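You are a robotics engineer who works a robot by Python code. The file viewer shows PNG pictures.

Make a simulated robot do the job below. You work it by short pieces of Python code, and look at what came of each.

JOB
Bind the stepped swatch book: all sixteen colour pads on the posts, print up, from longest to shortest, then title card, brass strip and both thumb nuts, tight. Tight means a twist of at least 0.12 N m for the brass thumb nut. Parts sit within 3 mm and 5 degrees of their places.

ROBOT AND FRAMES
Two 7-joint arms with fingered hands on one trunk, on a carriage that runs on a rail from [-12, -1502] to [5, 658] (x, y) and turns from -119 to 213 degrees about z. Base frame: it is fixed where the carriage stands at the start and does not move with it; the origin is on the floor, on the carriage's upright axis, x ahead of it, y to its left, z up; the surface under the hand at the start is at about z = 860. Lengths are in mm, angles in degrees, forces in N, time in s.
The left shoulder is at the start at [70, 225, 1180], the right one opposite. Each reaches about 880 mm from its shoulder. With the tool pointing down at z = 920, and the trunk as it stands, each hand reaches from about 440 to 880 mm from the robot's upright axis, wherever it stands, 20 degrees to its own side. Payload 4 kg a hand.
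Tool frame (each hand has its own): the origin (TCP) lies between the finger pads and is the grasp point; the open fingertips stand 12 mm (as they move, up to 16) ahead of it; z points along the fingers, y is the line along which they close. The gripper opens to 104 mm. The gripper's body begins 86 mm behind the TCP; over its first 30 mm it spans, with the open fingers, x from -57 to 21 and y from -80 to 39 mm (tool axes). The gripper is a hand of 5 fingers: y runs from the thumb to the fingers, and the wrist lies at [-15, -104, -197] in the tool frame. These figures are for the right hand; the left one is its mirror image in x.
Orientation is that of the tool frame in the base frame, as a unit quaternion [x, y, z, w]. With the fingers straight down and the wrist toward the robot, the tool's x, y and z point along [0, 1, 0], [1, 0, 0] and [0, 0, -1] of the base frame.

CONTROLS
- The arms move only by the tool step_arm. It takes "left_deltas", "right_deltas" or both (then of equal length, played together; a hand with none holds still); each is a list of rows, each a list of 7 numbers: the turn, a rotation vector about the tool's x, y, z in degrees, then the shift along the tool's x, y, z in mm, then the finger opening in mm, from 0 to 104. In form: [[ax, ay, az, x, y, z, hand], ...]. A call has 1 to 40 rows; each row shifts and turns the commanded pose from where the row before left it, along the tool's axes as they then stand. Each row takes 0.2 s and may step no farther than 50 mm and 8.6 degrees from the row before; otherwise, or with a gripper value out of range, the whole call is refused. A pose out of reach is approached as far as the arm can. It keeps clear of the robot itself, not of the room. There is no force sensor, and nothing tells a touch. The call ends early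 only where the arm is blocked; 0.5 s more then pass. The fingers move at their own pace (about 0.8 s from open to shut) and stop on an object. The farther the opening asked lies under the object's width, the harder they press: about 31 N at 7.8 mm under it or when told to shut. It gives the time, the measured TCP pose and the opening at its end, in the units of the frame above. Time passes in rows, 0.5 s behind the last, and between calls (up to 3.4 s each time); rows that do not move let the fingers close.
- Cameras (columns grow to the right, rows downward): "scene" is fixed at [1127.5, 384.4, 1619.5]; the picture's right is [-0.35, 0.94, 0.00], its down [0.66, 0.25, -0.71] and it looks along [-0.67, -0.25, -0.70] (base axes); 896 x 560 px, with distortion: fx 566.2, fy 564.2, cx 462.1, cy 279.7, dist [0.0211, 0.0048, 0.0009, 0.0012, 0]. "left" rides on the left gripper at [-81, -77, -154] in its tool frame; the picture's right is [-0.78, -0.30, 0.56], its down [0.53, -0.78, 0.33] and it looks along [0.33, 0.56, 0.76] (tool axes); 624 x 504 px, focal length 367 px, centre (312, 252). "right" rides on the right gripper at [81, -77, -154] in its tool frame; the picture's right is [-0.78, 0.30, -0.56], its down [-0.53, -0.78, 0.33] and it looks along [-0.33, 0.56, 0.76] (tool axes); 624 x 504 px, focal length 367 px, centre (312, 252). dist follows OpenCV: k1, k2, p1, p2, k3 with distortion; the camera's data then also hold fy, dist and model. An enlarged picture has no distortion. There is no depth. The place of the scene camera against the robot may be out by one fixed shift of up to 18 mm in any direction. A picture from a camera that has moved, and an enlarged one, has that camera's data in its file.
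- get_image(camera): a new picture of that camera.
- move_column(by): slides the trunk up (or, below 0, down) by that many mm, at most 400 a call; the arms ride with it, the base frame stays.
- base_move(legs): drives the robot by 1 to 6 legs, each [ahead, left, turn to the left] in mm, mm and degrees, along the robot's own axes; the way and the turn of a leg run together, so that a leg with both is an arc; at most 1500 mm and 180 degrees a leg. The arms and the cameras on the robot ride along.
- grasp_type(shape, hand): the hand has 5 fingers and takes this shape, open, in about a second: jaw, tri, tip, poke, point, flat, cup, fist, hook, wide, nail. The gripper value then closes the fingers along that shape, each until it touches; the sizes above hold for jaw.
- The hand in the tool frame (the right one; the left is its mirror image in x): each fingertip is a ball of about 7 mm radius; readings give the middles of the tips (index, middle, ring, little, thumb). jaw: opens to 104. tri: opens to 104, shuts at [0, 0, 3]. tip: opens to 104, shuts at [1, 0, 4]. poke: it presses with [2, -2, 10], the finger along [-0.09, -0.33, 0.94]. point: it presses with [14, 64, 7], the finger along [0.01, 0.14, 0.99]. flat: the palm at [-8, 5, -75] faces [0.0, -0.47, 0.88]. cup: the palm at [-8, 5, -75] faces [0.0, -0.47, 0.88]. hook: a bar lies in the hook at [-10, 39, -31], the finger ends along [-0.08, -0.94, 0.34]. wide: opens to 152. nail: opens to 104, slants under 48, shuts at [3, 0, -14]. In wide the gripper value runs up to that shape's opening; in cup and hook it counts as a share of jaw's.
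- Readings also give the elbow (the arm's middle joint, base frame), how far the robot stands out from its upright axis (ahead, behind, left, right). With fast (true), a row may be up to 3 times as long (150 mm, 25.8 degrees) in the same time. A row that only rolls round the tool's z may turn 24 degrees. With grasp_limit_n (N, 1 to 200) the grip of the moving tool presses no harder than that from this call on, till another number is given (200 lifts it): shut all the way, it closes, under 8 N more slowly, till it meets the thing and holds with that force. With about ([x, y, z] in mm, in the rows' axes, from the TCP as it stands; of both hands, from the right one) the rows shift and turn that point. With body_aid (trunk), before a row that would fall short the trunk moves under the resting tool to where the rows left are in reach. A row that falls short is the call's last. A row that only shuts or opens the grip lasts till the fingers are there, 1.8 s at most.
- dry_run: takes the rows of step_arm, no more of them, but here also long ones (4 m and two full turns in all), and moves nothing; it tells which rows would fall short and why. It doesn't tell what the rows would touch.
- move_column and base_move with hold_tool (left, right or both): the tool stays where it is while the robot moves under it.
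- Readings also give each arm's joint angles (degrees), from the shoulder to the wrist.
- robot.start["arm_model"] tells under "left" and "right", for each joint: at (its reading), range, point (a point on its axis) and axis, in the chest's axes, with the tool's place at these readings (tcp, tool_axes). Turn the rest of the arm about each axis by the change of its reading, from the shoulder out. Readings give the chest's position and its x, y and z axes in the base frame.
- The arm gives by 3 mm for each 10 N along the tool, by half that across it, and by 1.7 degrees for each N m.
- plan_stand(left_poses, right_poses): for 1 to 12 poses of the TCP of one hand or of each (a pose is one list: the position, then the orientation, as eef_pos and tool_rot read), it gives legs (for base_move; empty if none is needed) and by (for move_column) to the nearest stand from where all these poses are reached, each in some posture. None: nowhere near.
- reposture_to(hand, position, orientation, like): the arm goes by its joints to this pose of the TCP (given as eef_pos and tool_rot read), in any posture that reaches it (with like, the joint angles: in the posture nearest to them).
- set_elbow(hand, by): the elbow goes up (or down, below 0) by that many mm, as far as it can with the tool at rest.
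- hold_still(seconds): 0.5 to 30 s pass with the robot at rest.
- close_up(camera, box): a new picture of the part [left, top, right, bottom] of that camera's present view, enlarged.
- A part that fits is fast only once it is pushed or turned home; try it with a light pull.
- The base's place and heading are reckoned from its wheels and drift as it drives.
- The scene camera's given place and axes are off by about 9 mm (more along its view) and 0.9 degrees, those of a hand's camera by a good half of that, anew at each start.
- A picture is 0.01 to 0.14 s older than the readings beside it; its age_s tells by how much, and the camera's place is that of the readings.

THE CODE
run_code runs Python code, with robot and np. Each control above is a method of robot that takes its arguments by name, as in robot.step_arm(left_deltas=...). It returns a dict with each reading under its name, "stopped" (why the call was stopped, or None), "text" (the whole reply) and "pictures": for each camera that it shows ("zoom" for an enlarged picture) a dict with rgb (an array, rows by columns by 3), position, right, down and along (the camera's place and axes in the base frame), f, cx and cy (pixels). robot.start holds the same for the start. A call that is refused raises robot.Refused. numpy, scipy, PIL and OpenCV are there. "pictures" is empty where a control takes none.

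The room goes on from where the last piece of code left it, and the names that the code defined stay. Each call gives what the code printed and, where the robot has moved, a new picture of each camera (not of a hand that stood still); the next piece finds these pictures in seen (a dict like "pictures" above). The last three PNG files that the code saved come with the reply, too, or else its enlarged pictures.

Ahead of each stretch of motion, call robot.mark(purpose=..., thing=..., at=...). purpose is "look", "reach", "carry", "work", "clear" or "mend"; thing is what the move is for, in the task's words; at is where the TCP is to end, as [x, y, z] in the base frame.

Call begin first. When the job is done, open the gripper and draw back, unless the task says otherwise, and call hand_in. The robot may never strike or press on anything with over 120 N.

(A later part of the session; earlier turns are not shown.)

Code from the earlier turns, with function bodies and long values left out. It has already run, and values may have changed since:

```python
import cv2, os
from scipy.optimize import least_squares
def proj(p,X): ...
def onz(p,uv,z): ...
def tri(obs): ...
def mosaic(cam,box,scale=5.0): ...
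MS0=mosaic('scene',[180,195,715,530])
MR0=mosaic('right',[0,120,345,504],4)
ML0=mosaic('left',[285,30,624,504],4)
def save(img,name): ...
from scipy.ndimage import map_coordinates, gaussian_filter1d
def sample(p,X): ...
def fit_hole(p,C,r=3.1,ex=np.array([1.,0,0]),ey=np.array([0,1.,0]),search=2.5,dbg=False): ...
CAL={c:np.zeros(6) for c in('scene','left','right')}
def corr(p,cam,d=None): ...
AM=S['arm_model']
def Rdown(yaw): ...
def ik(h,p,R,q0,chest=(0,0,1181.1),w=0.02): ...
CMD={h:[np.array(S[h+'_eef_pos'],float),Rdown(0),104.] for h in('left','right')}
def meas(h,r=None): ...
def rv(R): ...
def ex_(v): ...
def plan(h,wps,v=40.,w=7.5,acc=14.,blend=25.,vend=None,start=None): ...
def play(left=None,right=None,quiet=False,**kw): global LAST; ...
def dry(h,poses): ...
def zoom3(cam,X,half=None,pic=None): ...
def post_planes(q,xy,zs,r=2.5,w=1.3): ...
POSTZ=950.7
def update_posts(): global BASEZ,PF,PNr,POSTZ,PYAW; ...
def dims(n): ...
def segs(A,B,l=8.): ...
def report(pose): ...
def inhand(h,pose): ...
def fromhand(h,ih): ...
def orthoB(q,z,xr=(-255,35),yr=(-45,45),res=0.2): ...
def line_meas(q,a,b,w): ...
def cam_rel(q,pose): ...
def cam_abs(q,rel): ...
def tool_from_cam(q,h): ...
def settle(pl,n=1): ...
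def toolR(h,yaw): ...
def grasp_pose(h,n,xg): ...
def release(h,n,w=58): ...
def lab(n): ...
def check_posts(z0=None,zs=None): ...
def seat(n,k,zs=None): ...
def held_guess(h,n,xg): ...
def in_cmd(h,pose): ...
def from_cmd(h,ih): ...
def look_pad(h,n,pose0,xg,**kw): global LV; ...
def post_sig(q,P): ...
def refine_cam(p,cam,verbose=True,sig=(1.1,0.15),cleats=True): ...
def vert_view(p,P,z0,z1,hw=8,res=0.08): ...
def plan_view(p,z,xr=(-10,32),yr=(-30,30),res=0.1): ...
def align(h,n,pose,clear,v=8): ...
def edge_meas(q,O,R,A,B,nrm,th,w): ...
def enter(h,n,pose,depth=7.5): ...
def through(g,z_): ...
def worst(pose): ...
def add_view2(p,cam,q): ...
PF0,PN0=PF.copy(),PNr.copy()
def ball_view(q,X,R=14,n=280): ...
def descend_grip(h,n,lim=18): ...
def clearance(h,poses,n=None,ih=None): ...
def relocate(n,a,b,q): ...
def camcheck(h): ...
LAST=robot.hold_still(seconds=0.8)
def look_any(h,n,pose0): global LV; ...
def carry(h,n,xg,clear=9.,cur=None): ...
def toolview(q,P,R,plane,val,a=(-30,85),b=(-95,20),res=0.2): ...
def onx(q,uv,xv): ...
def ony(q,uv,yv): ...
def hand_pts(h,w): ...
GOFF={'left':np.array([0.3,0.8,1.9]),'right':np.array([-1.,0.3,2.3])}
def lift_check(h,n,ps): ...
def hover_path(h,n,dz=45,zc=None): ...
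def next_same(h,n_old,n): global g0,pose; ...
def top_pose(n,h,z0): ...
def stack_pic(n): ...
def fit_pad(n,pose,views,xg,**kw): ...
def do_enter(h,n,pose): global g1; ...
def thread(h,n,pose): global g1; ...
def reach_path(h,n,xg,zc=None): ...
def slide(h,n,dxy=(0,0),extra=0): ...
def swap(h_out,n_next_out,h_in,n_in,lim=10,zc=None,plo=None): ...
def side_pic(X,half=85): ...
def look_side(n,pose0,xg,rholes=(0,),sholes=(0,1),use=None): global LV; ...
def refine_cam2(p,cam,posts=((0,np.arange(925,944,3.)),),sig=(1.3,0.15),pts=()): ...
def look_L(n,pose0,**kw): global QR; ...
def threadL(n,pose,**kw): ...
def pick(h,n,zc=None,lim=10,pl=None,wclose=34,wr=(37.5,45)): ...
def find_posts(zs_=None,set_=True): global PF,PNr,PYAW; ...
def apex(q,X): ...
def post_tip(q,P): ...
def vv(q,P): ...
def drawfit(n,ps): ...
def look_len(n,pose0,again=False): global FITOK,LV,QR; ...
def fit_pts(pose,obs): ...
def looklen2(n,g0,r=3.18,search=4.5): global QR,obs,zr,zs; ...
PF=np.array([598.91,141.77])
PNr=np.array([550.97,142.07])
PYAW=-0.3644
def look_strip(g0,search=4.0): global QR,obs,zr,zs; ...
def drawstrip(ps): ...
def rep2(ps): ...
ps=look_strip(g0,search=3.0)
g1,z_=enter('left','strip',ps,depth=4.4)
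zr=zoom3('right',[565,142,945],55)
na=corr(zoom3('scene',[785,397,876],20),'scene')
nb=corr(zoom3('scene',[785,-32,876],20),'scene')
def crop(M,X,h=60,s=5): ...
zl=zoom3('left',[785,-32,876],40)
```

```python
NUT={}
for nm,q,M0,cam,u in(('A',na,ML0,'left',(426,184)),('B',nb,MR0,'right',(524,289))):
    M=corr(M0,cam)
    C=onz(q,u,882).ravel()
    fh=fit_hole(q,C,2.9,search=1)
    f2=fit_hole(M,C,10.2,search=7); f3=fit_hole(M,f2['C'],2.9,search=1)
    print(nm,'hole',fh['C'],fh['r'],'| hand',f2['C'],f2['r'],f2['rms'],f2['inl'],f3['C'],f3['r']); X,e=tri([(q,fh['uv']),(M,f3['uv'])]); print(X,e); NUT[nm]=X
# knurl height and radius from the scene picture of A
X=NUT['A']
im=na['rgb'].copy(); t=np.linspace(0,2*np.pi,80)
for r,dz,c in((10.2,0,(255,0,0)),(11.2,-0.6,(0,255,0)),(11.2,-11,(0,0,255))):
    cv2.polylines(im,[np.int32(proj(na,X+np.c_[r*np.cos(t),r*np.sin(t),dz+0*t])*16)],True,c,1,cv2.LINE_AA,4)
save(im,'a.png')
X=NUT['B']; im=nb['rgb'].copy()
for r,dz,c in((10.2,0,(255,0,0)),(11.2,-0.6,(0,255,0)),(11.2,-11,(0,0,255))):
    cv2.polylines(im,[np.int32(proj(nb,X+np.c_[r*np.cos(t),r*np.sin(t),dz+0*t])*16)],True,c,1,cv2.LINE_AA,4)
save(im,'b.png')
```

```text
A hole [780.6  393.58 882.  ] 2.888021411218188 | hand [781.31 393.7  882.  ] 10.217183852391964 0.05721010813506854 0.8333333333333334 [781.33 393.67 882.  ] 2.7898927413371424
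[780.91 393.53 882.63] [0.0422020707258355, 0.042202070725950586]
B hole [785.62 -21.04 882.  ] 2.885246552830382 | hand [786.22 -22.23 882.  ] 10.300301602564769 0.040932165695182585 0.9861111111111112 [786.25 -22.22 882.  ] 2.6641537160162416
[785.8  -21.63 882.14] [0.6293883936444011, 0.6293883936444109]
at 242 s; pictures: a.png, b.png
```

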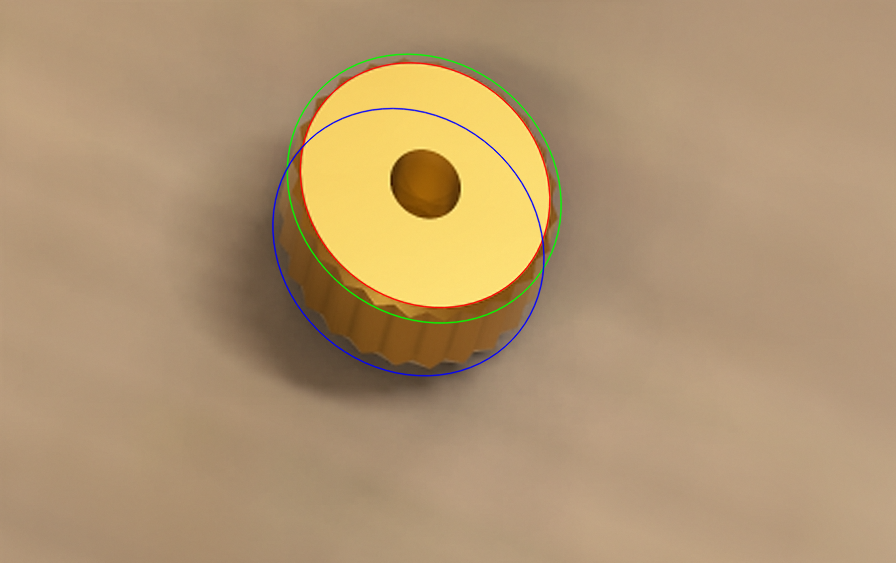

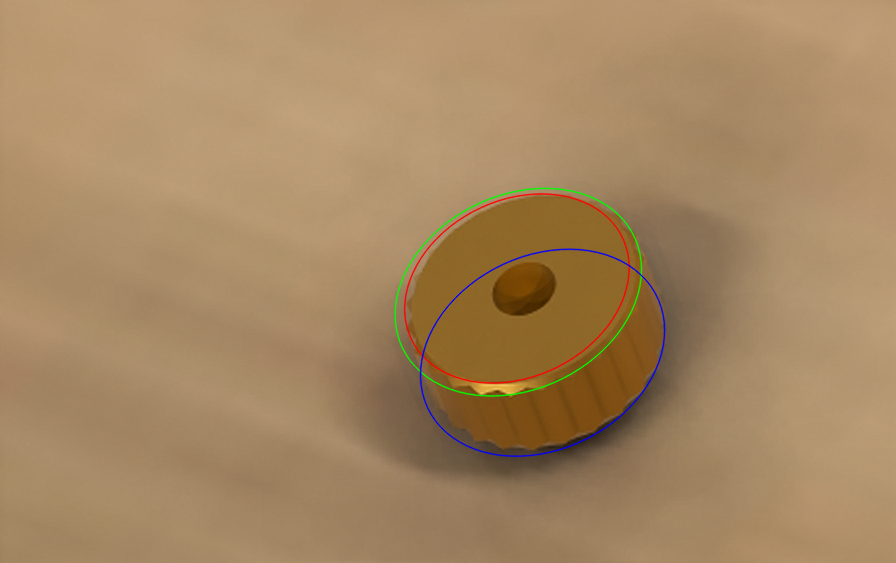

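```python
print(LAST.keys()); print(LAST['right_joints'] if 'right_joints' in LAST else '', np.array(AM['right']['range']).T, np.array(AM['left']['range']).T)
```

```text
dict_keys(['stopped', 'text', 'clock', 'left_eef_pos', 'left_tool_rot', 'left_width', 'left_shape', 'left_fingertips', 'left_joint angles', 'left_elbow', 'right_eef_pos', 'right_tool_rot', 'right_width', 'right_shape', 'right_fingertips', 'right_joint angles', 'right_elbow', "left joints allow a turn about the tool's z of", 'trunk travel left (down, up)', 'robot x, y, heading', 'stands out', 'chest position', 'chest axes', 'pictures'])
 [[ -66.  -23. -147.    2. -164. -115. -172.]
 [ 170.  147.  147.  144.  164.  115.  172.]] [[ -66.  -23. -147.    2. -164. -115. -172.]
 [ 170.  147.  147.  144.  164.  115.  172.]]
at 242 s; pictures: none, as the robot has not moved
```

```python
print(LAST['text'])
def sweep(h,P,z,y0,ys):
    q=np.array(LAST[h+'_joint angles'],float); out={}
    q,_=ik(h,np.r_[P,z],Rdown(y0),q); q0=q.copy()
    for seq in ys:
        q=q0.copy()
        for y in seq:
            q,e=ik(h,np.r_[P,z],Rdown(y),q); out[y]=(q.copy(),e)
    for y in sorted(out): print(h,y,np.round(out[y][0]),round(out[y][1],1))
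sweep('right',PNr,960,90,[range(90,181,15),range(90,-136,-15)])
sweep('left',PF,960,-90,[range(-90,181,15),range(-90,-181,-15)])
```

```text
clock: 242.4
left_eef_pos: [574.0, 141.7, 951.4]
left_tool_rot: [1.0, -0.01, -0.007, 0.001]
left_width: 14.9
left_shape: tri
left_fingertips: [[-7.8, 13.6, 3.6], [8.4, 15.2, 2.3], [25.0, -4.0, -66.4], [36.9, -6.1, -69.7], [0.6, -13.8, 3.4]]
left_joint angles: [57.4, 30.7, -40.3, 82.1, 87.0, -92.6, -51.9]
left_elbow: [329.2, 388.4, 1030.8]
right_eef_pos: [599.1, -26.0, 965.6]
right_tool_rot: [0.0, 1.0, 0.0, -0.001]
right_width: 60.5
right_shape: tri
right_fingertips: [[9.2, 36.7, 4.6], [-9.2, 37.4, 4.7], [-25.2, -6.6, -55.3], [-36.4, -7.1, -62.0], [0.0, -38.3, 2.6]]
right_joint angles: [69.7, 20.7, -57.6, 73.4, 90.1, -80.7, -44.9]
right_elbow: [377.4, -332.5, 1077.6]
left joints allow a turn about the tool's z of: [120.0, -120.0]
trunk travel left (down, up): [-675.0, 265.0]
robot x, y, heading: [-3.4, 2.4, -0.1]
stands out: [667.0, 228.0, 879.0, 1723.0]
chest position: [-1.0, 0.1, 1180.8]
chest axes: [[1.0, 0.0, 0.0002], [0.0, 1.0, 0.0001], [-0.0002, -0.0001, 1.0]]
right -135 [  95.  -23. -110.   28.  116. -110.  172.] 60.6
right -120 [  90.  -23.  -94.   34.   91. -115.  172.] 41.2
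right -105 [  90.  -23.  -94.   41.   84. -115.  166.] 32.9
right -90 [  90.  -23.  -93.   44.   76. -115.  153.] 24.1
right -75 [  88.  -23.  -91.   47.   66. -115.  140.] 12.6
right -60 [  85.  -23.  -87.   51.   55. -115.  127.] 0.0
right -45 [  79.  -18.  -80.   62.   41. -115.  114.] 0.0
right -30 [  68.  -16.  -68.   72.   21. -115.   93.] 0.0
right -15 [  67.  -11.  -68.   79.   23. -108.   82.] 0.0
right 0 [  67.   -6.  -69.   84.   27. -100.   71.] 0.0
right 15 [ 67.  -2. -68.  88.  32. -92.  59.] 0.0
right 30 [ 68.   2. -67.  89.  39. -84.  45.] 0.0
right 45 [ 68.   4. -67.  87.  48. -76.  29.] 0.0
right 60 [ 69.   5. -66.  84.  59. -72.  10.] 0.0
right 75 [ 70.   5. -65.  78.  71. -71. -10.] 0.0
right 90 [ 71.   2. -64.  71.  81. -74. -30.] 0.0
right 105 [ 72.  -2. -62.  61.  88. -80. -49.] 0.0
right 120 [ 75.  -7. -61.  49.  93. -88. -68.] 0.0
right 135 [ 79. -14. -61.  34.  95. -97. -87.] 0.0
right 150 [  87.  -23.  -84.   13.  116. -102. -110.] 3.6
right 165 [  88.  -23.  -90.   16.  119. -105. -122.] 16.5
right 180 [  89.  -23.  -90.   20.  115. -108. -133.] 27.1
left -180 [  94.    7. -110.   35.  125. -115. -151.] 0.0
left -165 [  88.   12.  -91.   37.  116. -115. -134.] 0.0
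left -150 [  80.   15.  -69.   43.  103. -115. -116.] 0.0
left -135 [  72.   17.  -48.   50.   90. -115. -100.] 0.0
left -120 [  68.   21.  -45.   59.   91. -108.  -84.] 0.0
left -105 [  64.   25.  -42.   67.   89. -100.  -69.] 0.0
left -90 [ 61.  28. -41.  76.  86. -92. -54.] 0.0
left -75 [ 57.  31. -39.  84.  80. -86. -38.] 0.0
left -60 [ 54.  33. -38.  91.  71. -82. -21.] 0.0
left -45 [ 52.  33. -38.  97.  61. -81.  -3.] 0.0
left -30 [ 51.  33. -38. 102.  50. -84.  14.] 0.0
left -15 [ 50.  30. -39. 105.  39. -90.  29.] 0.0
left 0 [ 50.  27. -41. 106.  29. -97.  43.] 0.0
left 15 [  51.   23.  -42.  105.   21. -106.   55.] 0.0
left 30 [  52.   19.  -43.  102.   14. -114.   66.] 0.0
left 45 [  69.   25.  -66.   97.   33. -115.   96.] 0.0
left 60 [  81.   23.  -81.   91.   49. -115.  117.] 0.0
left 75 [  88.   20.  -91.   83.   62. -115.  133.] 0.0
left 90 [  92.   16.  -98.   75.   74. -115.  145.] 0.0
left 105 [  95.   12. -103.   67.   85. -115.  156.] 0.0
left 120 [  96.    9. -108.   58.   96. -115.  165.] 0.0
left 135 [ 102.    4. -126.   50.  118. -110.  172.] 0.0
left 150 [ 103.   -4. -147.   38.  143. -109.  172.] 7.9
left 165 [  98.   -4. -147.   25.  148. -115.  172.] 33.8
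left 180 [  96.   -1. -147.   20.  153. -115.  172.] 67.9
at 242 s; pictures: none, as the robot has not moved
```

```python
for y in(-30,-15,0,15):
    q,e=ik('left',np.r_[NUT['A'][:2],884],Rdown(y),np.array([53,25,-46,60,30,-76,36.])); print(y,np.round(q),round(e,1))
for y in(0,15,30,45,60):
    q,e=ik('right',np.r_[NUT['B'][:2],884],Rdown(y),np.array([69,20,-57,50,60,-80,0.])); print(y,np.round(q),round(e,1))
YA=0
R=Rdown(YA); g=np.r_[NUT['A'][:2],884.0]+GOFF['left']*[1,1,0]-R[:,1]*1.0
p0,R0,_=CMD['left']
pl=plan('left',[([p0[0],p0[1],984],R0,34),([640,225,982],Rdown(-60),38),(g+[0,0,42],R,42)],v=40,acc=12,blend=14,start=[p0,R0,34])
print(clearance('left',pl)); dry('left',[(p0,R0,34)]+pl+[(g,R,42)])
for a in pl: print(np.round(a[0],1),round(a[2]),np.round(rv(a[1]@R0.T)))
```

```text
-30 [ 77.  21. -22.   7.  57. -59. -58.] 10.5
-15 [ 72.  24. -29.  21.  54. -58. -33.] 0.1
0 [ 66.  27. -36.  35.  47. -57.  -5.] 0.0
15 [ 65.  28. -40.  40.  36. -59.  18.] 0.0
0 [ 74.  -4. -64.  30.  38. -58.  37.] 0.0
15 [ 73.  -2. -61.  30.  47. -54.  16.] 0.0
30 [ 75.  -3. -56.  22.  59. -52. -11.] 0.0
45 [ 79.  -8. -48.   7.  69. -52. -41.] 6.4
60 [ 79.  -7. -45.   7.  74. -56. -59.] 19.9
(19.4, 4, 0)
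19 rows; every row is in reach
left fingertips at the last pose, as now bent (base frame): [[794.0, 386.0, 880.0], [795.0, 403.0, 881.0], [776.0, 420.0, 950.0], [774.0, 432.0, 954.0], [766.0, 395.0, 881.0]]
[573.1 141.8 957.4] 34 [ 0.  0. -0.]
[573.3 142.  974.5] 34 [ 0. -0.  0.]
[581.  151.5 983.8] 34 [ 0. -0.  4.]
[595.8 170.  983.3] 35 [ 0. -0. 11.]
[611.  189.  982.9] 36 [ 0. -0. 18.]
[626.3 207.9 982.4] 37 [ 0. -1. 25.]
[641.7 227.  981. ] 38 [ 0. -1. 32.]
[658.2 247.  974.7] 39 [ 0. -1. 39.]
[674.7 266.9 968.1] 39 [ 0. -1. 46.]
[691.3 286.9 961.5] 39 [ 0. -1. 53.]
[707.8 306.9 954.9] 40 [ 0. -1. 60.]
[724.3 326.9 948.3] 40 [ 0. -1. 67.]
[740.9 346.8 941.7] 41 [ 0. -1. 74.]
[757.  366.3 935.3] 41 [ 1. -1. 81.]
[769.5 381.4 930.3] 42 [ 1. -1. 87.]
[777.1 390.6 927.2] 42 [ 1. -1. 90.]
[780.2 394.3 926. ] 42 [ 1. -1. 91.]
at 242 s; pictures: scene
```

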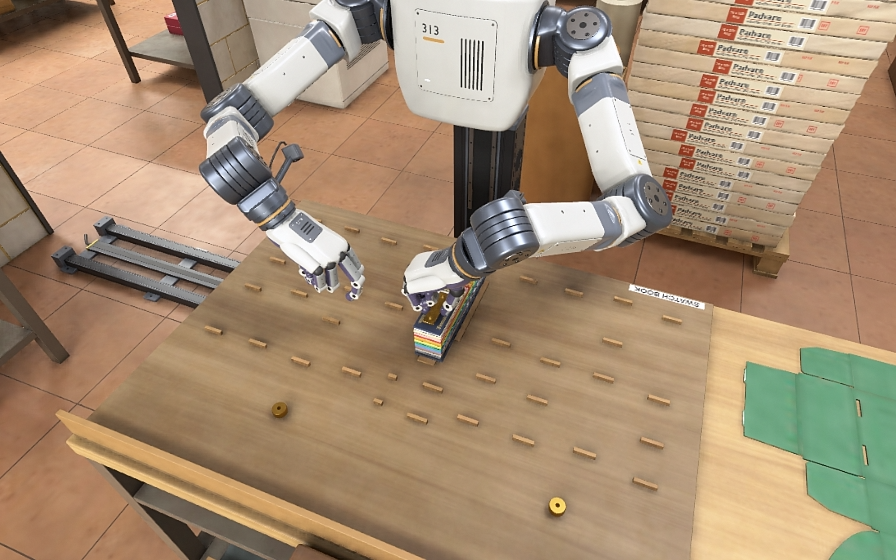

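```python
pl=plan('left',[([p0[0],p0[1],984],R0,34),([640,225,982],Rdown(-55),38),(g+[0,0,40],R,40),(g,R,40,16)],v=40,acc=12,blend=14,start=[p0,R0,34])
print(clearance('left',pl))
release('left','strip',34)
robot.mark(purpose='reach',thing='thumb nut',at=list(map(float,g)))
play(left=pl)
print(LAST['left_fingertips'])
zl=zoom3('left',NUT['A'],70); save(zl['rgb'],'a.png')
zb=corr(zoom3('scene',[575,142,940],40),'scene'); save(zb['rgb'],'b.png')
zr=side_pic(np.array([575,142,942.]),55); save(zr['rgb'],'c.png')
find_posts(set_=False)
```

```text
(19.3, 4, 0)
left pos [778.8 395.7 883.6] err [-1.41  1.37 -0.4 ] rot err [-0.16 -0.16 -0.  ] w 39.3 q [ 66.  28. -37.  36.  48. -57.  -5.] chest z 1180.8
[[-7.6, 27.4, 4.2], [8.7, 26.7, 4.1], [25.0, -6.6, -55.4], [36.2, -8.4, -61.7], [0.1, -27.2, 2.7]]
post shift [-0.58 -0.06] 3.78; post shift [-0.72 -0.05] 3.78; gap 48.08 yaw -0.41
at 248 s; pictures: scene, left, a.png, b.png, c.png
```

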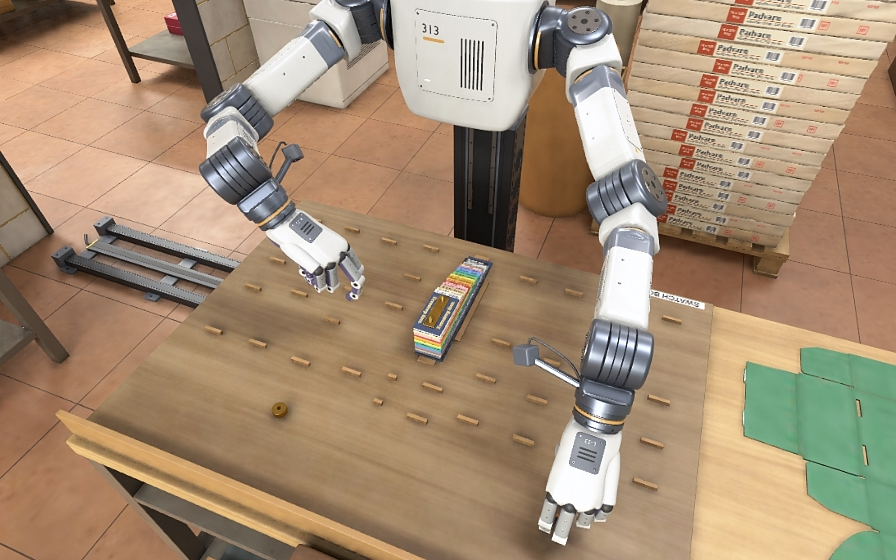

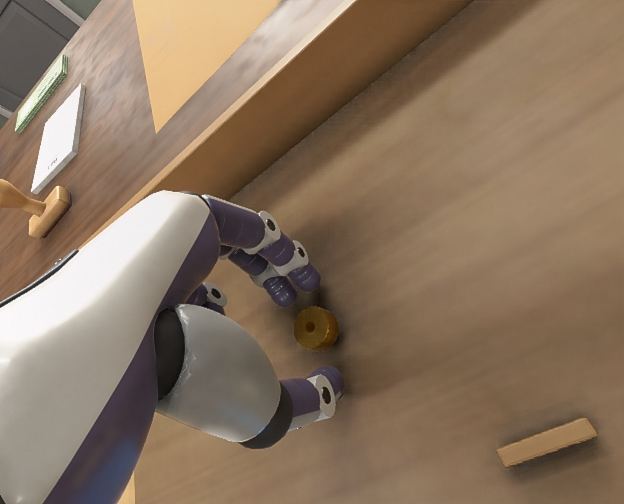

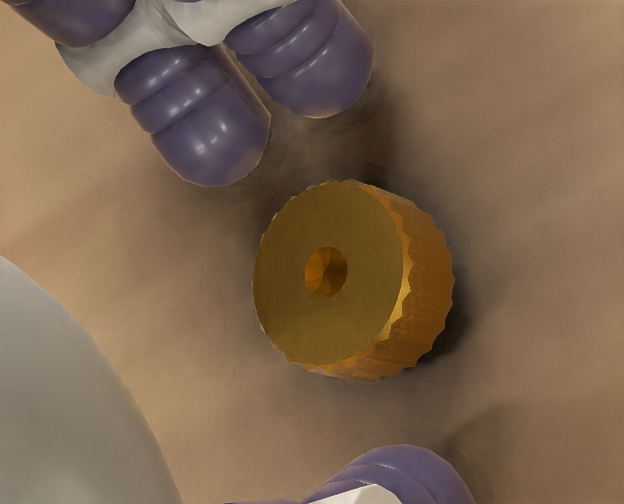

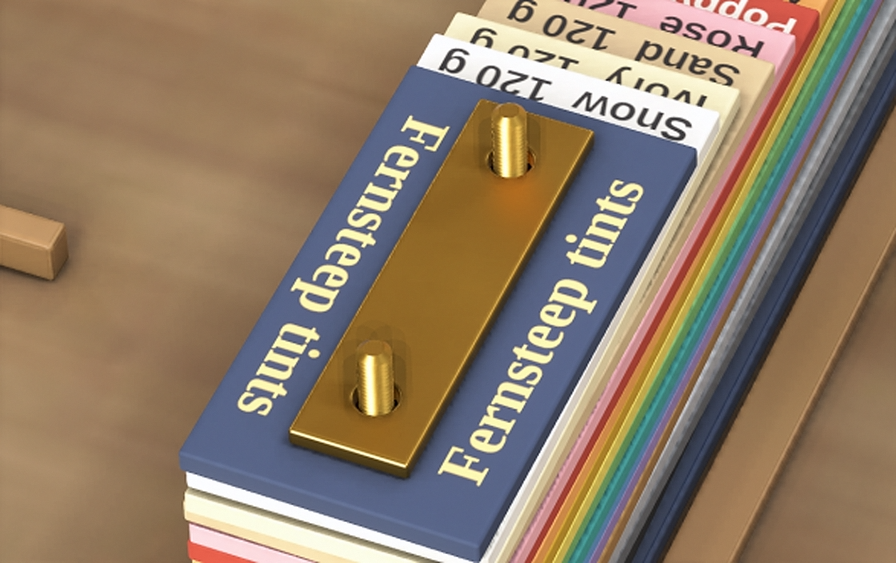

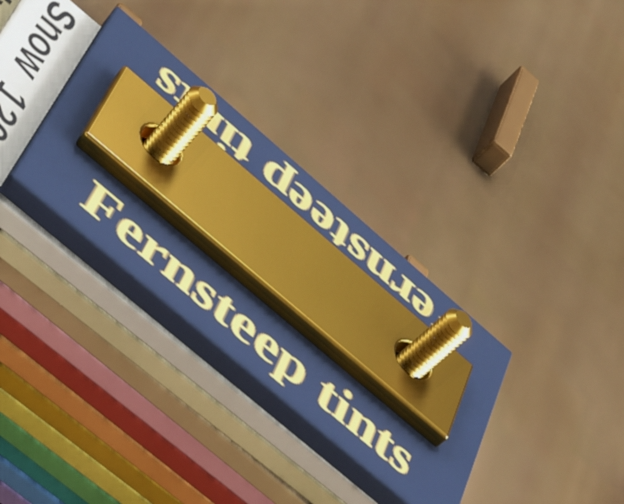

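```python
print(PF0,PN0,PF,PNr); find_posts(); print(PF,PNr,PYAW)
def toolcam(h,z):
    """the hand camera's picture with its pose in the tool frame (calibrated)"""
    q=corr(z,h); p,R=meas(h); o=dict(q)
    o['position']=R.T@(np.array(q['position'])-p)
    for k in('right','down','along'): o[k]=R.T@np.array(q[k])
    return o
def circle3(q,C,r,n0=(0,0,1),w=0.8,tilt=True,ang=None):
    """3D centre (and normal) of a circle of known radius from its edge"""
    C=np.array(C,float); Rn=np.eye(3); ang=np.linspace(0,2*np.pi,90,endpoint=False) if ang is None else ang
    for ww in(w,0.5,0.3):
        D=np.cos(ang)[:,None]*Rn[:,0]+np.sin(ang)[:,None]*Rn[:,1]; s=np.arange(r-ww-0.3,r+ww+0.3,0.03)
        I=sample(q,C+D[:,None,:]*s[None,:,None]); G=np.linalg.norm(gaussian_filter1d(np.nan_to_num(I),2.5,axis=1,order=1),axis=-1); G[:,abs(s-r)>ww]=0
        k=G.argmax(1); wt=np.clip(G.max(1)/np.median(G.max(1)),0,1); P=C+D*s[k][:,None]; d=P-q['position']
        def f(v):
            n=(ex_([v[3],v[4],0])@Rn)[:,2]; c=C+v[:3]; X=q['position']+d*(((c-q['position'])@n)/(d@n))[:,None]
            return np.r_[(np.linalg.norm(X-c,axis=1)-r)*wt/0.05,v[3:]/(3 if tilt else 0.01)]
        o=least_squares(f,np.zeros(5),loss='cauchy'); C=C+o.x[:3]; Rn=ex_([o.x[3],o.x[4],0])@Rn
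    return C,Rn[:,2],float(np.median(abs(o.fun[:-2]))*0.05)
qt=toolcam('left',zl); print(qt['position'])
C=onz(qt,(327,272),2.0).ravel(); print(C)
print(circle3(qt,C,10.2)); print(circle3(qt,C,10.2,tilt=False))
f=fit_hole(qt,C,10.2,search=1); print(f)
p,R=meas('left'); print('from world',R.T@(NUT['A']-p))
```

```text
[598.93 142.06] [550.99 142.4 ] [598.91 141.77] [550.97 142.07]
post shift [-0.58 -0.06] 3.78; post shift [-0.72 -0.05] 3.78; gap 48.08 yaw -0.41
[598.28 142.01] [550.34 142.35] -0.4083104671296268
[ -84.33  -71.1  -151.  ]
[-2.72 -0.44  2.  ]
(array([-2.69, -0.37,  1.75]), array([-0.01,  0.  ,  1.  ]), 0.0267965557008516)
(array([-2.06,  0.11,  2.91]), array([-0., -0.,  1.]), 0.028719572322676606)
{'C': array([-2.56, -0.28,  2.  ]), 'uv': array([325.42, 271.43]), 'r': np.float64(10.145406760787004), 'rms': 0.03392710200413943, 'inl': 0.7777777777777778}
from world [-2.17  2.11  0.98]
at 248 s; pictures: 1277_zoom.png
```

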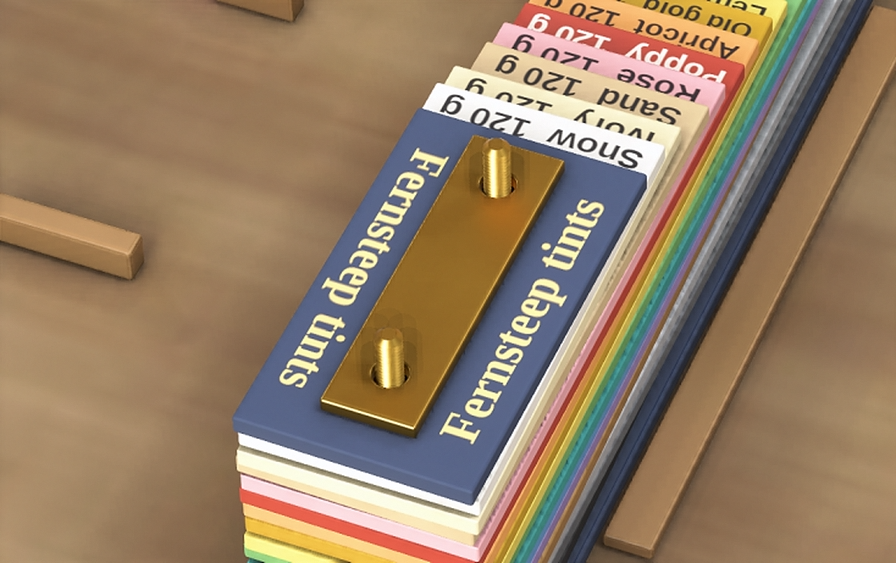

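```python
zl=zoom3('left',NUT['A']+[-3,0,-3],85); qt=toolcam('left',zl); im=zl['rgb'].copy()
p,R=meas('left'); qn=dict(zl); qn['position']=R.T@(np.array(zl['position'])-p)
for k in('right','down','along'): qn[k]=R.T@np.array(zl[k])
T=np.array([(-8.4,27.0,4.0),(8.6,27.0,4.0),(0,-27.2,3.0)])
for q,c in((qt,(0,255,0)),(qn,(255,0,0))):
    for X in T:
        u=proj(q,X)[0]; r=7*q['f']/np.linalg.norm(X-q['position']); cv2.circle(im,(int(u[0]),int(u[1])),int(r),c,1,cv2.LINE_AA)
save(cv2.resize(im,None,fx=1.6,fy=1.6),'a.png'); print(CAL)
```

```text
{'scene': array([ 3.15,  6.96, 18.87,  0.12, -0.13,  0.54]), 'left': array([ 1.61, -4.79,  3.64,  0.54, -0.55, -0.18]), 'right': array([-2.5 ,  0.58, -8.45, -0.7 , -0.06, -0.3 ])}
at 248 s; pictures: a.png
```

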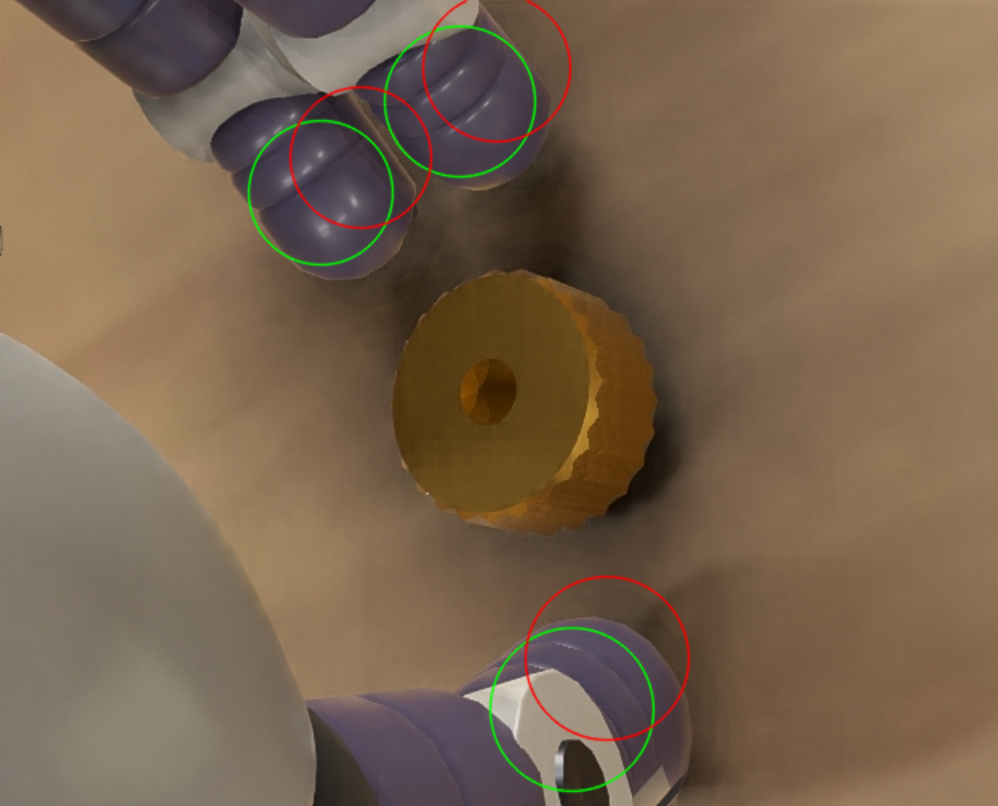

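```python
p,R,_=CMD['left']; p1=p+[0,-1.2,0]
robot.mark(purpose='reach',thing='thumb nut',at=list(map(float,p1)))
play(left=[(p1,R,30),(p1,R,8),(p1,R,8),(p1,R,8)],grasp_limit_n=8)
print(LAST['left_fingertips'])
def inhand(h,X=None,save_=True,guess=(0,1,2)):
    p,R=meas(h); z=zoom3(h,p+R@np.array([0,0,6.]),70); qt=toolcam(h,z)
    f=fit_hole(qt,guess,10.15,search=4); C,n,e=circle3(qt,f['C'],10.17); print('nut in tool',C,'normal',np.round(n,3),'rms',round(e,3),'| plane z=2:',f['C'],round(f['r'],2))
    im=z['rgb'].copy(); t=np.linspace(0,2*np.pi,60); ex=np.cross([0,1,0],n); ey=np.cross(n,ex)
    cv2.polylines(im,[np.int32(proj(qt,C+10.17*(np.cos(t)[:,None]*ex+np.sin(t)[:,None]*ey))*16)],True,(0,255,0),1,cv2.LINE_AA,4)
    if save_: save(im,'inhand.png')
    return C,n,f['C'],im
IH=inhand('left')
```

```text
left pos [780.4 393.8 884.3] err [0.19 0.67 0.3 ] rot err [-0.16 -0.16 -0.  ] w 15.5 q [ 66.  28. -37.  36.  48. -57.  -5.] chest z 1180.8
[[-9.5, 15.3, 4.0], [7.6, 12.6, 4.2], [25.5, -7.1, -62.8], [36.0, -7.0, -68.5], [-0.3, -15.7, 2.7]]
nut in tool [-0.84 -0.19  1.51] normal [ 0.01 -0.    1.  ] rms 0.021 | plane z=2: [-0.57  0.04  2.  ] 10.24
at 250 s; pictures: scene, left, inhand.png
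```

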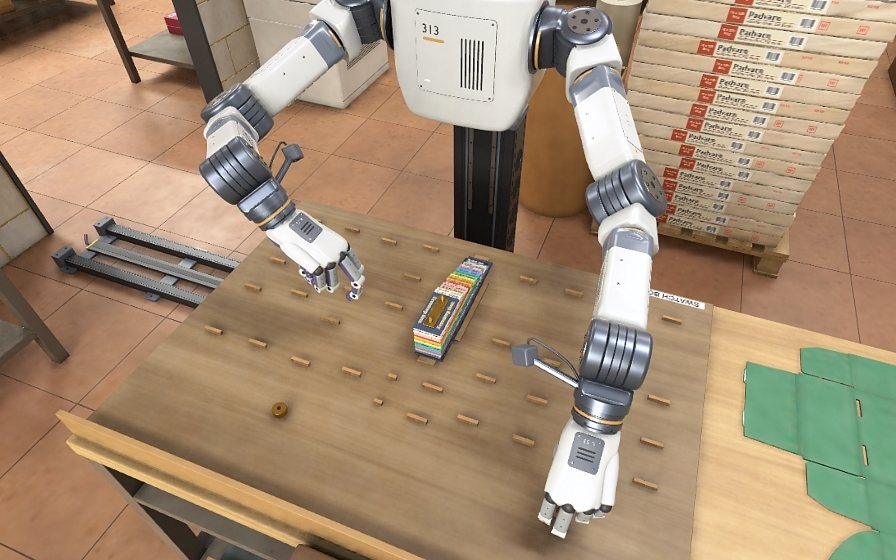

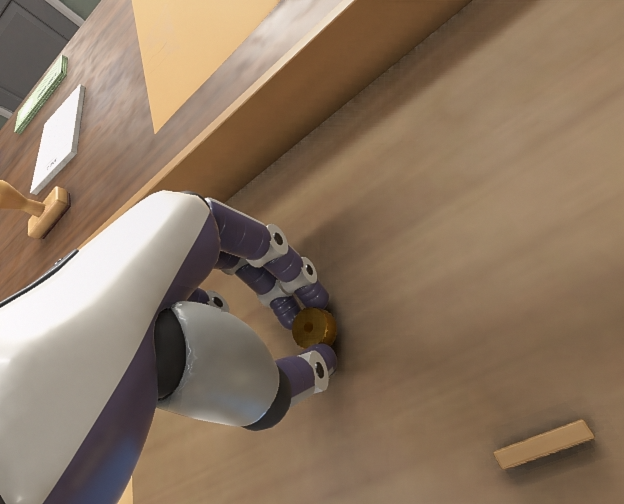

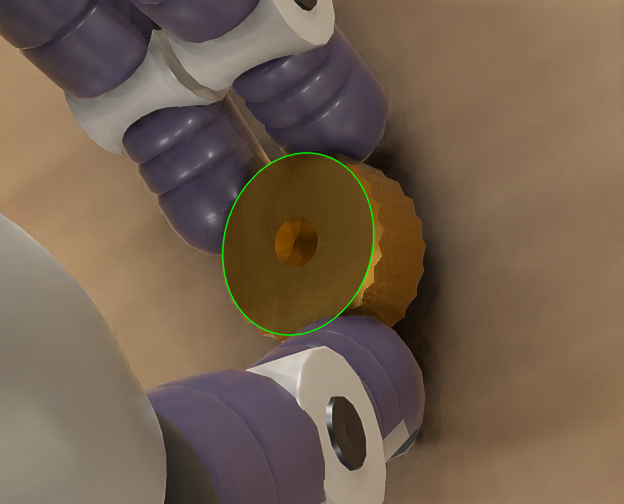

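```python
p0,R0,w=CMD['left']
NH={'left':R0.T@(NUT['A']-p0)}   # nut top in the commanded tool frame
NH['left'][:2]=[-0.3,0.3]; print(NH)
NUTH=15.0
R1=Rdown(-90); top=np.r_[PF,POSTZ+NUTH+6]; p1=top-R1@NH['left']
pl=plan('left',[(p0+[-8,-10,45],R0,w),([p1[0]+45,p1[1]+65,992],Rdown(-72),w),(p1+[0,0,18],R1,w),(p1,R1,w,12)],v=36,acc=9,blend=16)
for a in pl: print(np.round(a[0],1),np.round(rv(a[1]@R0.T))[2])
dry('left',pl)
robot.mark(purpose='carry',thing='thumb nut',at=[float(p1[0]),float(p1[1]),float(p1[2]-10)])
play(left=settle(pl)); print(LAST['left_fingertips'])
IH=inhand('left')
zs=corr(zoom3('scene',[*PF,960],25),'scene'); save(zs['rgb'],'a.png')
zr=side_pic(np.r_[PF,958],45); save(zr['rgb'],'b.png')
```

```text
{'left': array([-0.3 ,  0.3 ,  1.37])}
[779.3 392.  889.3] 0.0
[777.  389.1 902.3] 0.0
[772.9 383.9 922. ] -0.0
[763.4 371.  933.3] -5.0
[750.6 353.6 939.6] -12.0
[738.  336.3 945.8] -19.0
[725.2 318.9 952. ] -26.0
[712.5 301.5 958.3] -33.0
[699.8 284.1 964.5] -41.0
[687.  266.7 970.7] -48.0
[674.4 249.4 976.9] -55.0
[661.6 232.  983.2] -62.0
[648.9 214.5 989.4] -69.0
[633.3 192.4 991.9] -76.0
[617.2 169.2 991.6] -83.0
[605.6 152.4 991.4] -87.0
[600.4 144.9 986.7] -89.0
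[598.6 142.3 978.9] -90.0
[598.6 142.3 973.4] -90.0
19 rows; every row is in reach
left fingertips at the last pose, as now bent (base frame): [[590.0, 128.0, 970.0], [607.0, 130.0, 970.0], [624.0, 150.0, 1037.0], [635.0, 150.0, 1042.0], [599.0, 159.0, 971.0]]
left pos [598.6 141.4 975.2] err [ 0.02 -0.91  1.81] rot err [-0.23  0.23  0.23] w 15.4 q [ 62.  28. -39.  76.  86. -94. -53.] chest z 1182.4
[[-9.5, 15.3, 4.0], [7.6, 12.6, 4.2], [25.3, -5.1, -65.1], [37.7, -6.6, -71.2], [-0.3, -15.7, 2.7]]
nut in tool [-1.71 -1.1   1.64] normal [ 0.01 -0.    1.  ] rms 0.017 | plane z=2: [-1.5  -0.96  2.  ] 10.21
at 254 s; pictures: scene, left, inhand.png, a.png, b.png
```

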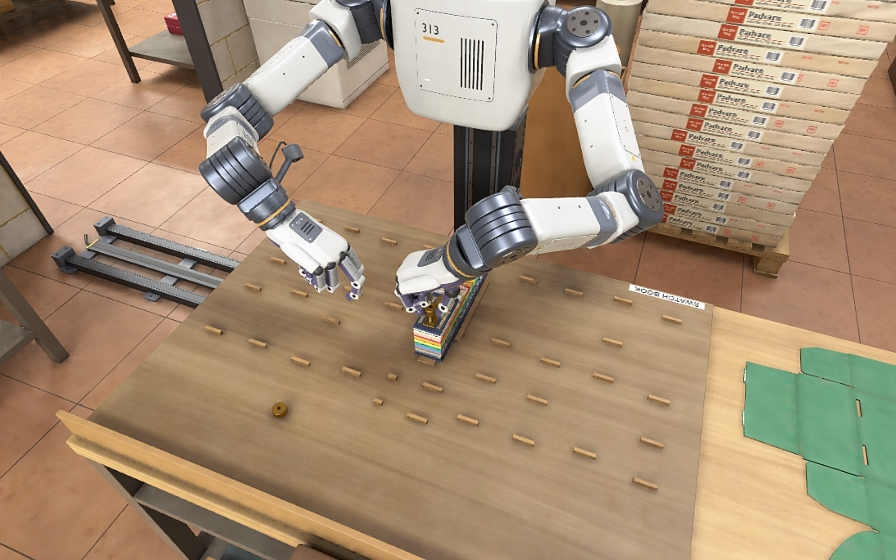

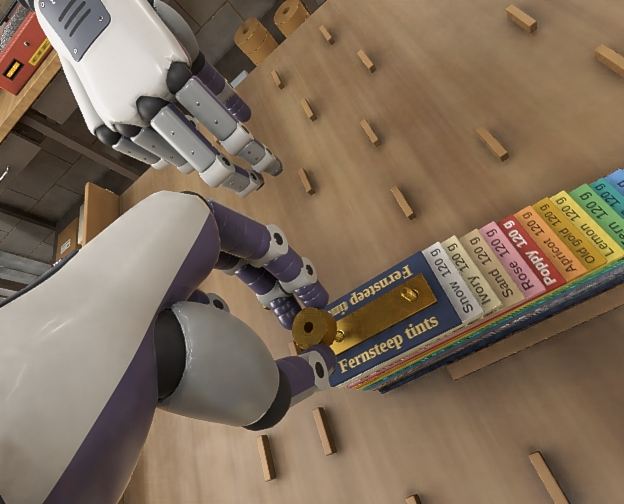

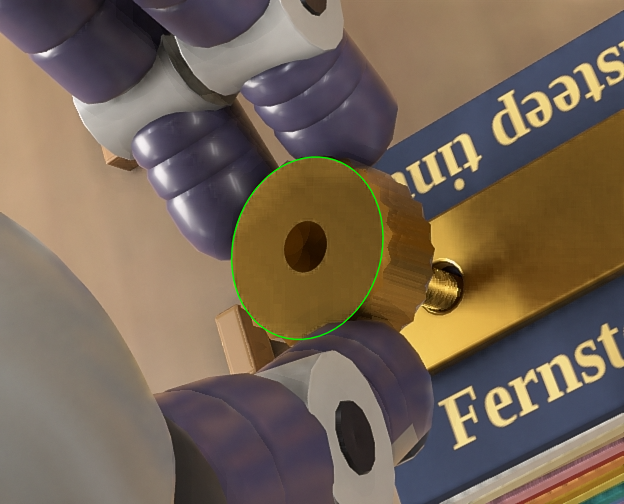

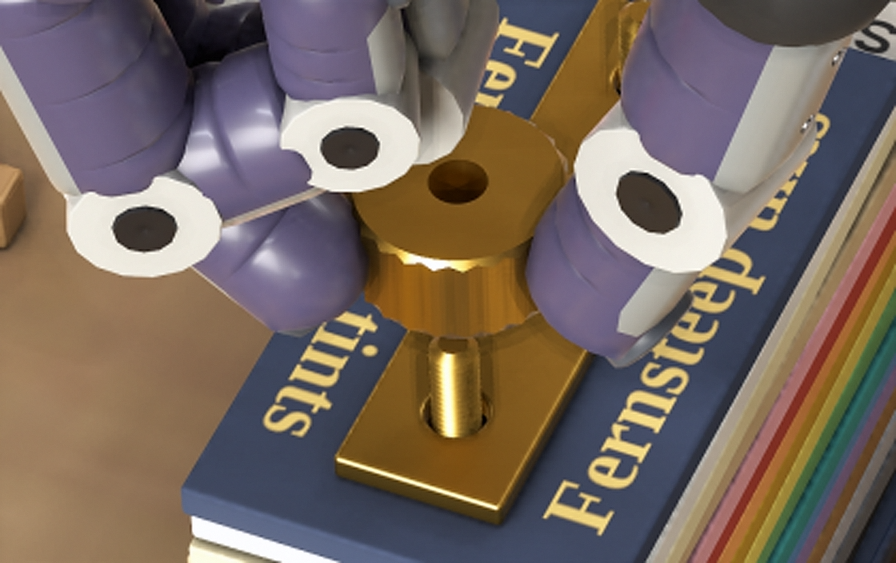

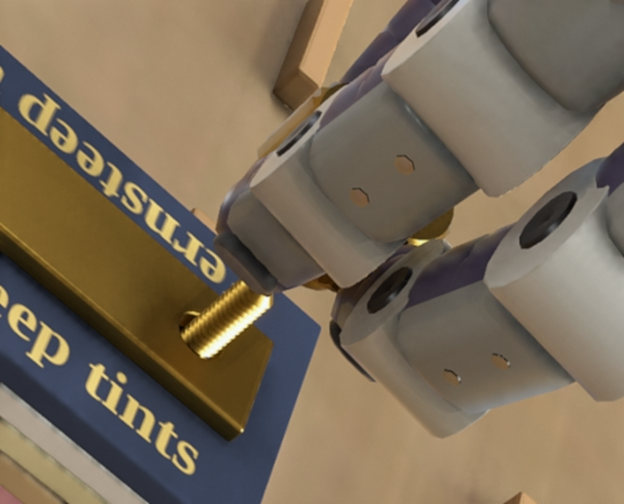

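```python
# strip on the stack, from the clear scene picture and the right camera
m=mosaic('right',[40,0,470,260],3.3); QR=refine_cam2(m,'right',posts=((0,np.arange(941,945.1,1.5)),(1,np.arange(941,947.1,1.5))))
zr=side_pic(np.array([570,142,942.]),55); save(zr['rgb'],'b.png')
for P in (PF,PNr):
    f=fit_hole(zb,np.r_[P,938.6],3.25,search=1.5); print(f)
zl=corr(zoom3('left',[572,142,942],95),'left'); save(cv2.resize(zl['rgb'],None,fx=1.5,fy=1.5,interpolation=cv2.INTER_CUBIC),'a.png')
```

```text
cam fix [3.05 1.2  0.2 ] [-0.18  0.27  0.11] cleats [-0.04 -0.03 -0.01  0.    0.02 -0.02 -0.2  -0.06 -0.15] posts [-0.05 -0.05 -0.07 -0.    0.03  0.07  0.04] holes []
{'C': array([596.66, 140.72, 938.6 ]), 'uv': array([375.72, 397.  ]), 'r': np.float64(3.283628112810824), 'rms': 0.03497699042897417, 'inl': 0.8333333333333334}
{'C': array([548.59, 141.21, 938.6 ]), 'uv': array([510.34, 160.26]), 'r': np.float64(3.2650968807471075), 'rms': 0.05289600009675376, 'inl': 0.75}
at 254 s; pictures: b.png, a.png
```

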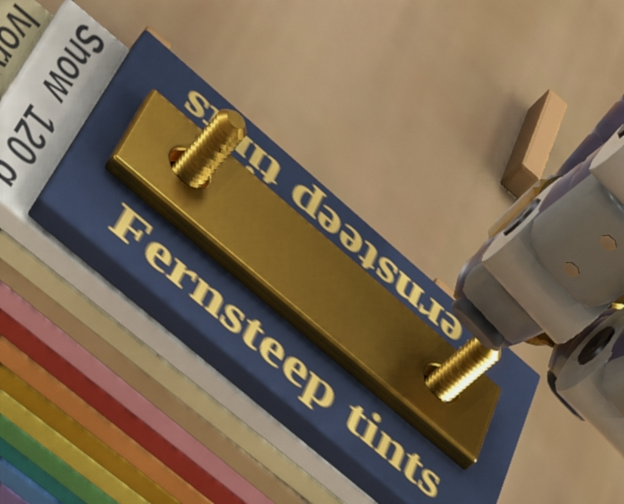

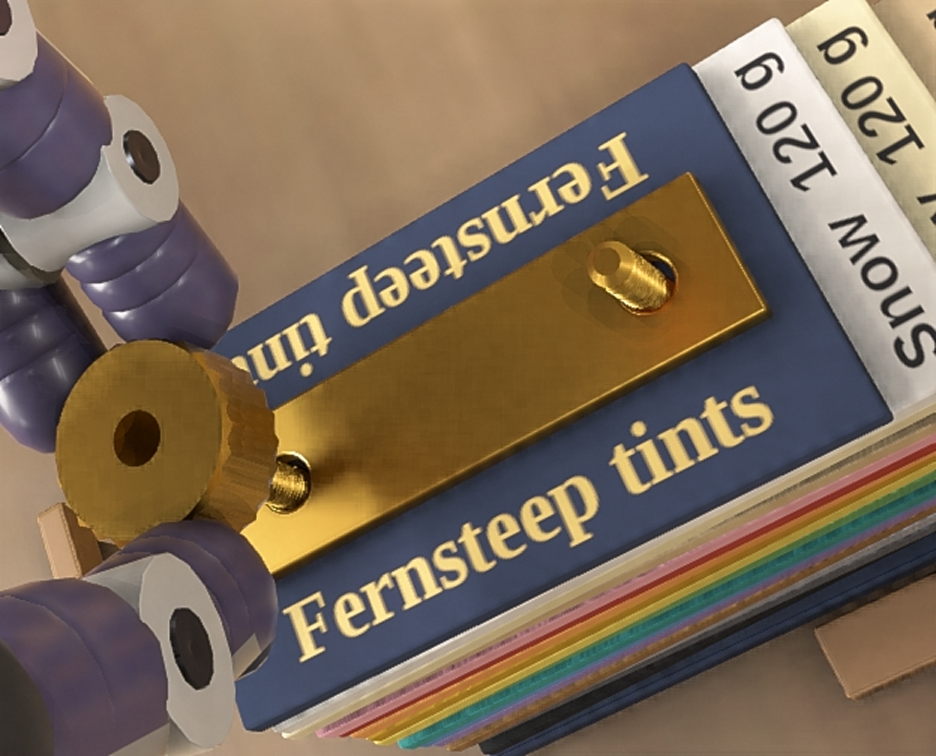

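```python
SC=[]
for a,b in(((478,101),(107,159)),((593,131),(155,90)),((289,432),(472,461)),((409,469),(501,391))):
    X,e=tri([(zb,a),(zr,b)]); SC.append(X); print(X,np.round(e,2))
ZT=np.mean([X[2] for X in SC]); print(ZT)
HF=fit_hole(zb,np.r_[PF,ZT],3.27,search=1.5)['C']; HN=fit_hole(zb,np.r_[PNr,ZT],3.27,search=1.5)['C']; print(HF,HN)
def pnp(q,pts,sig=(1.5,0.2)):
    def mk(e):
        o=dict(q); o['position']=np.array(q['position'])+e[:3]; Q=ex_(e[3:])
        for k in('right','down','along'): o[k]=Q@np.array(q[k])
        return o
    def f(e):
        o=mk(e); r=[]
        for X,uv,s in pts: r+=list((proj(o,X)[0]-uv)/o['f']*np.linalg.norm(X-o['position'])/s)
        return np.r_[r,e[:3]/sig[0],e[3:]/sig[1]]
    s=least_squares(f,np.zeros(6),loss='soft_l1',f_scale=2); print('pnp',s.x,'res',np.round([np.linalg.norm(s.fun[2*i:2*i+2])*p[2] for i,p in enumerate(pts)],2)); return mk(s.x)
k=lambda u:(np.array(u)+0.5)/1.5-0.5
pts=[(np.r_[onz(zb,(478,101),ZT).ravel()],k((691,173)),0.25),(onz(zb,(593,131),ZT).ravel(),k((767,310)),0.25),(np.r_[PNr,POSTZ],k((606,257)),0.2)]
ql=pnp(zl,pts)
for H in(HF,HN):
    f=fit_hole(ql,H,3.27,search=1.0); print(f['C']-H,f['r'],f['rms'],f['inl']); pts.append((H,f['uv'],0.15))
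ql=pnp(zl,pts)
Xg=np.r_[PF,972.5]
fs=fit_hole(zs,Xg,2.88,search=3); fl=fit_hole(ql,Xg,2.88,search=3); print(fs,fl)
X,e=tri([(zs,fs['uv']),(ql,fl['uv'])]); print('nut top',X,X-np.r_[PF,POSTZ+15],e)
print([ (np.round(a[1][:2]-PF,2),round(a[2],2)) for a in post_planes(ql,PF,[940,941,942])])
```

```text
[539.82 132.83 939.41] [0.28 0.28]
[540.47 150.72 940.33] [0.01 0.01]
[607.22 132.66 939.65] [0.36 0.36]
[607.75 150.42 939.68] [0.05 0.05]
939.7673765616432
[597.57 141.15 939.77] [549.59 141.64 939.77]
pnp [ 0.09  0.11 -0.42 -0.08  0.02  0.12] res [0.72 0.36 0.7 ]
[0.61 0.38 0.  ] 3.4580493856716297 0.023748248690183913 0.8888888888888888
[ 0.69 -0.38  0.  ] 3.091692297842094 0.0912361114866387 0.5972222222222222
pnp [ 0.29 -0.27 -1.59 -0.06  0.01 -0.13] res [0.98 0.27 0.78 0.18 0.55]
{'C': array([596.46, 141.89, 972.5 ]), 'uv': array([457.51, 181.25]), 'r': np.float64(2.884526874303102), 'rms': 0.007969383710339789, 'inl': 0.9861111111111112} {'C': array([596.73, 142.08, 972.5 ]), 'uv': array([ 90.63, 291.72]), 'r': np.float64(2.8493595593064467), 'rms': 0.02449471620095957, 'inl': 1.0}
nut top [596.65 142.07 972.69] [-1.63  0.06  6.67] [0.09478149370596217, 0.09478149370602784]
[(array([-0.48, -0.55]), np.float64(5.02)), (array([-0.56, -0.64]), np.float64(4.74)), (array([-0.54, -0.63]), np.float64(4.74))]
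at 254 s; pictures: none, as the robot has not moved
```

```python
def cam_on_post(q,P,zs_):
    d=np.median([a[1][:2]-P for a in post_planes(q,P,zs_) if 4.4<a[2]<5.2],axis=0); o=dict(q); o['position']=np.array(q['position'])-np.r_[d,0]; return o,d
ql2,d=cam_on_post(ql,PF,[940.5,941,941.5,942]); X,e=tri([(zs,fs['uv']),(ql2,fl['uv'])]); print(d,X-np.r_[PF,POSTZ+15],e)
p0,R0,w=CMD['left']; NH['left']=R0.T@(X-p0); print(NH)
p1=np.r_[PF,POSTZ+15+2.0]-R0@NH['left']
robot.mark(purpose='carry',thing='thumb nut',at=[float(p1[0]),float(p1[1]),float(p1[2]-6)])
play(left=settle(plan('left',[(p1,R0,w)],v=6,acc=4)))
def nut_scene(P,z):
    q=corr(zoom3('scene',[*P,955],25),'scene'); f=fit_hole(q,np.r_[P,z],2.88,search=5); print('scene: nut hole on z=%.1f'%z,f['C'][:2]-P,np.round([f['r'],f['rms'],f['inl']],2)); return q,f
zs,fs=nut_scene(PF,POSTZ+17); save(zs['rgb'],'a.png')
zl=corr(zoom3('left',[572,142,942],95),'left'); save(cv2.resize(zl['rgb'],None,fx=1.5,fy=1.5,interpolation=cv2.INTER_CUBIC),'b.png')
```

```text
[-0.55 -0.63] [-1.22  0.52  7.02] [0.3988080108704717, 0.39880801087060086]
{'left': array([-1.52, -0.22,  0.35])}
left pos [600.7 141.4 968.5] err [ 0.89 -0.39  0.13] rot err [-0.23  0.23  0.23] w 15.4 q [ 61.  28. -40.  75.  86. -94. -54.] chest z 1182.4
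scene: nut hole on z=968.0 [ 0.38 -0.19] [2.9  0.02 0.86]
at 255 s; pictures: scene, left, a.png, b.png
```

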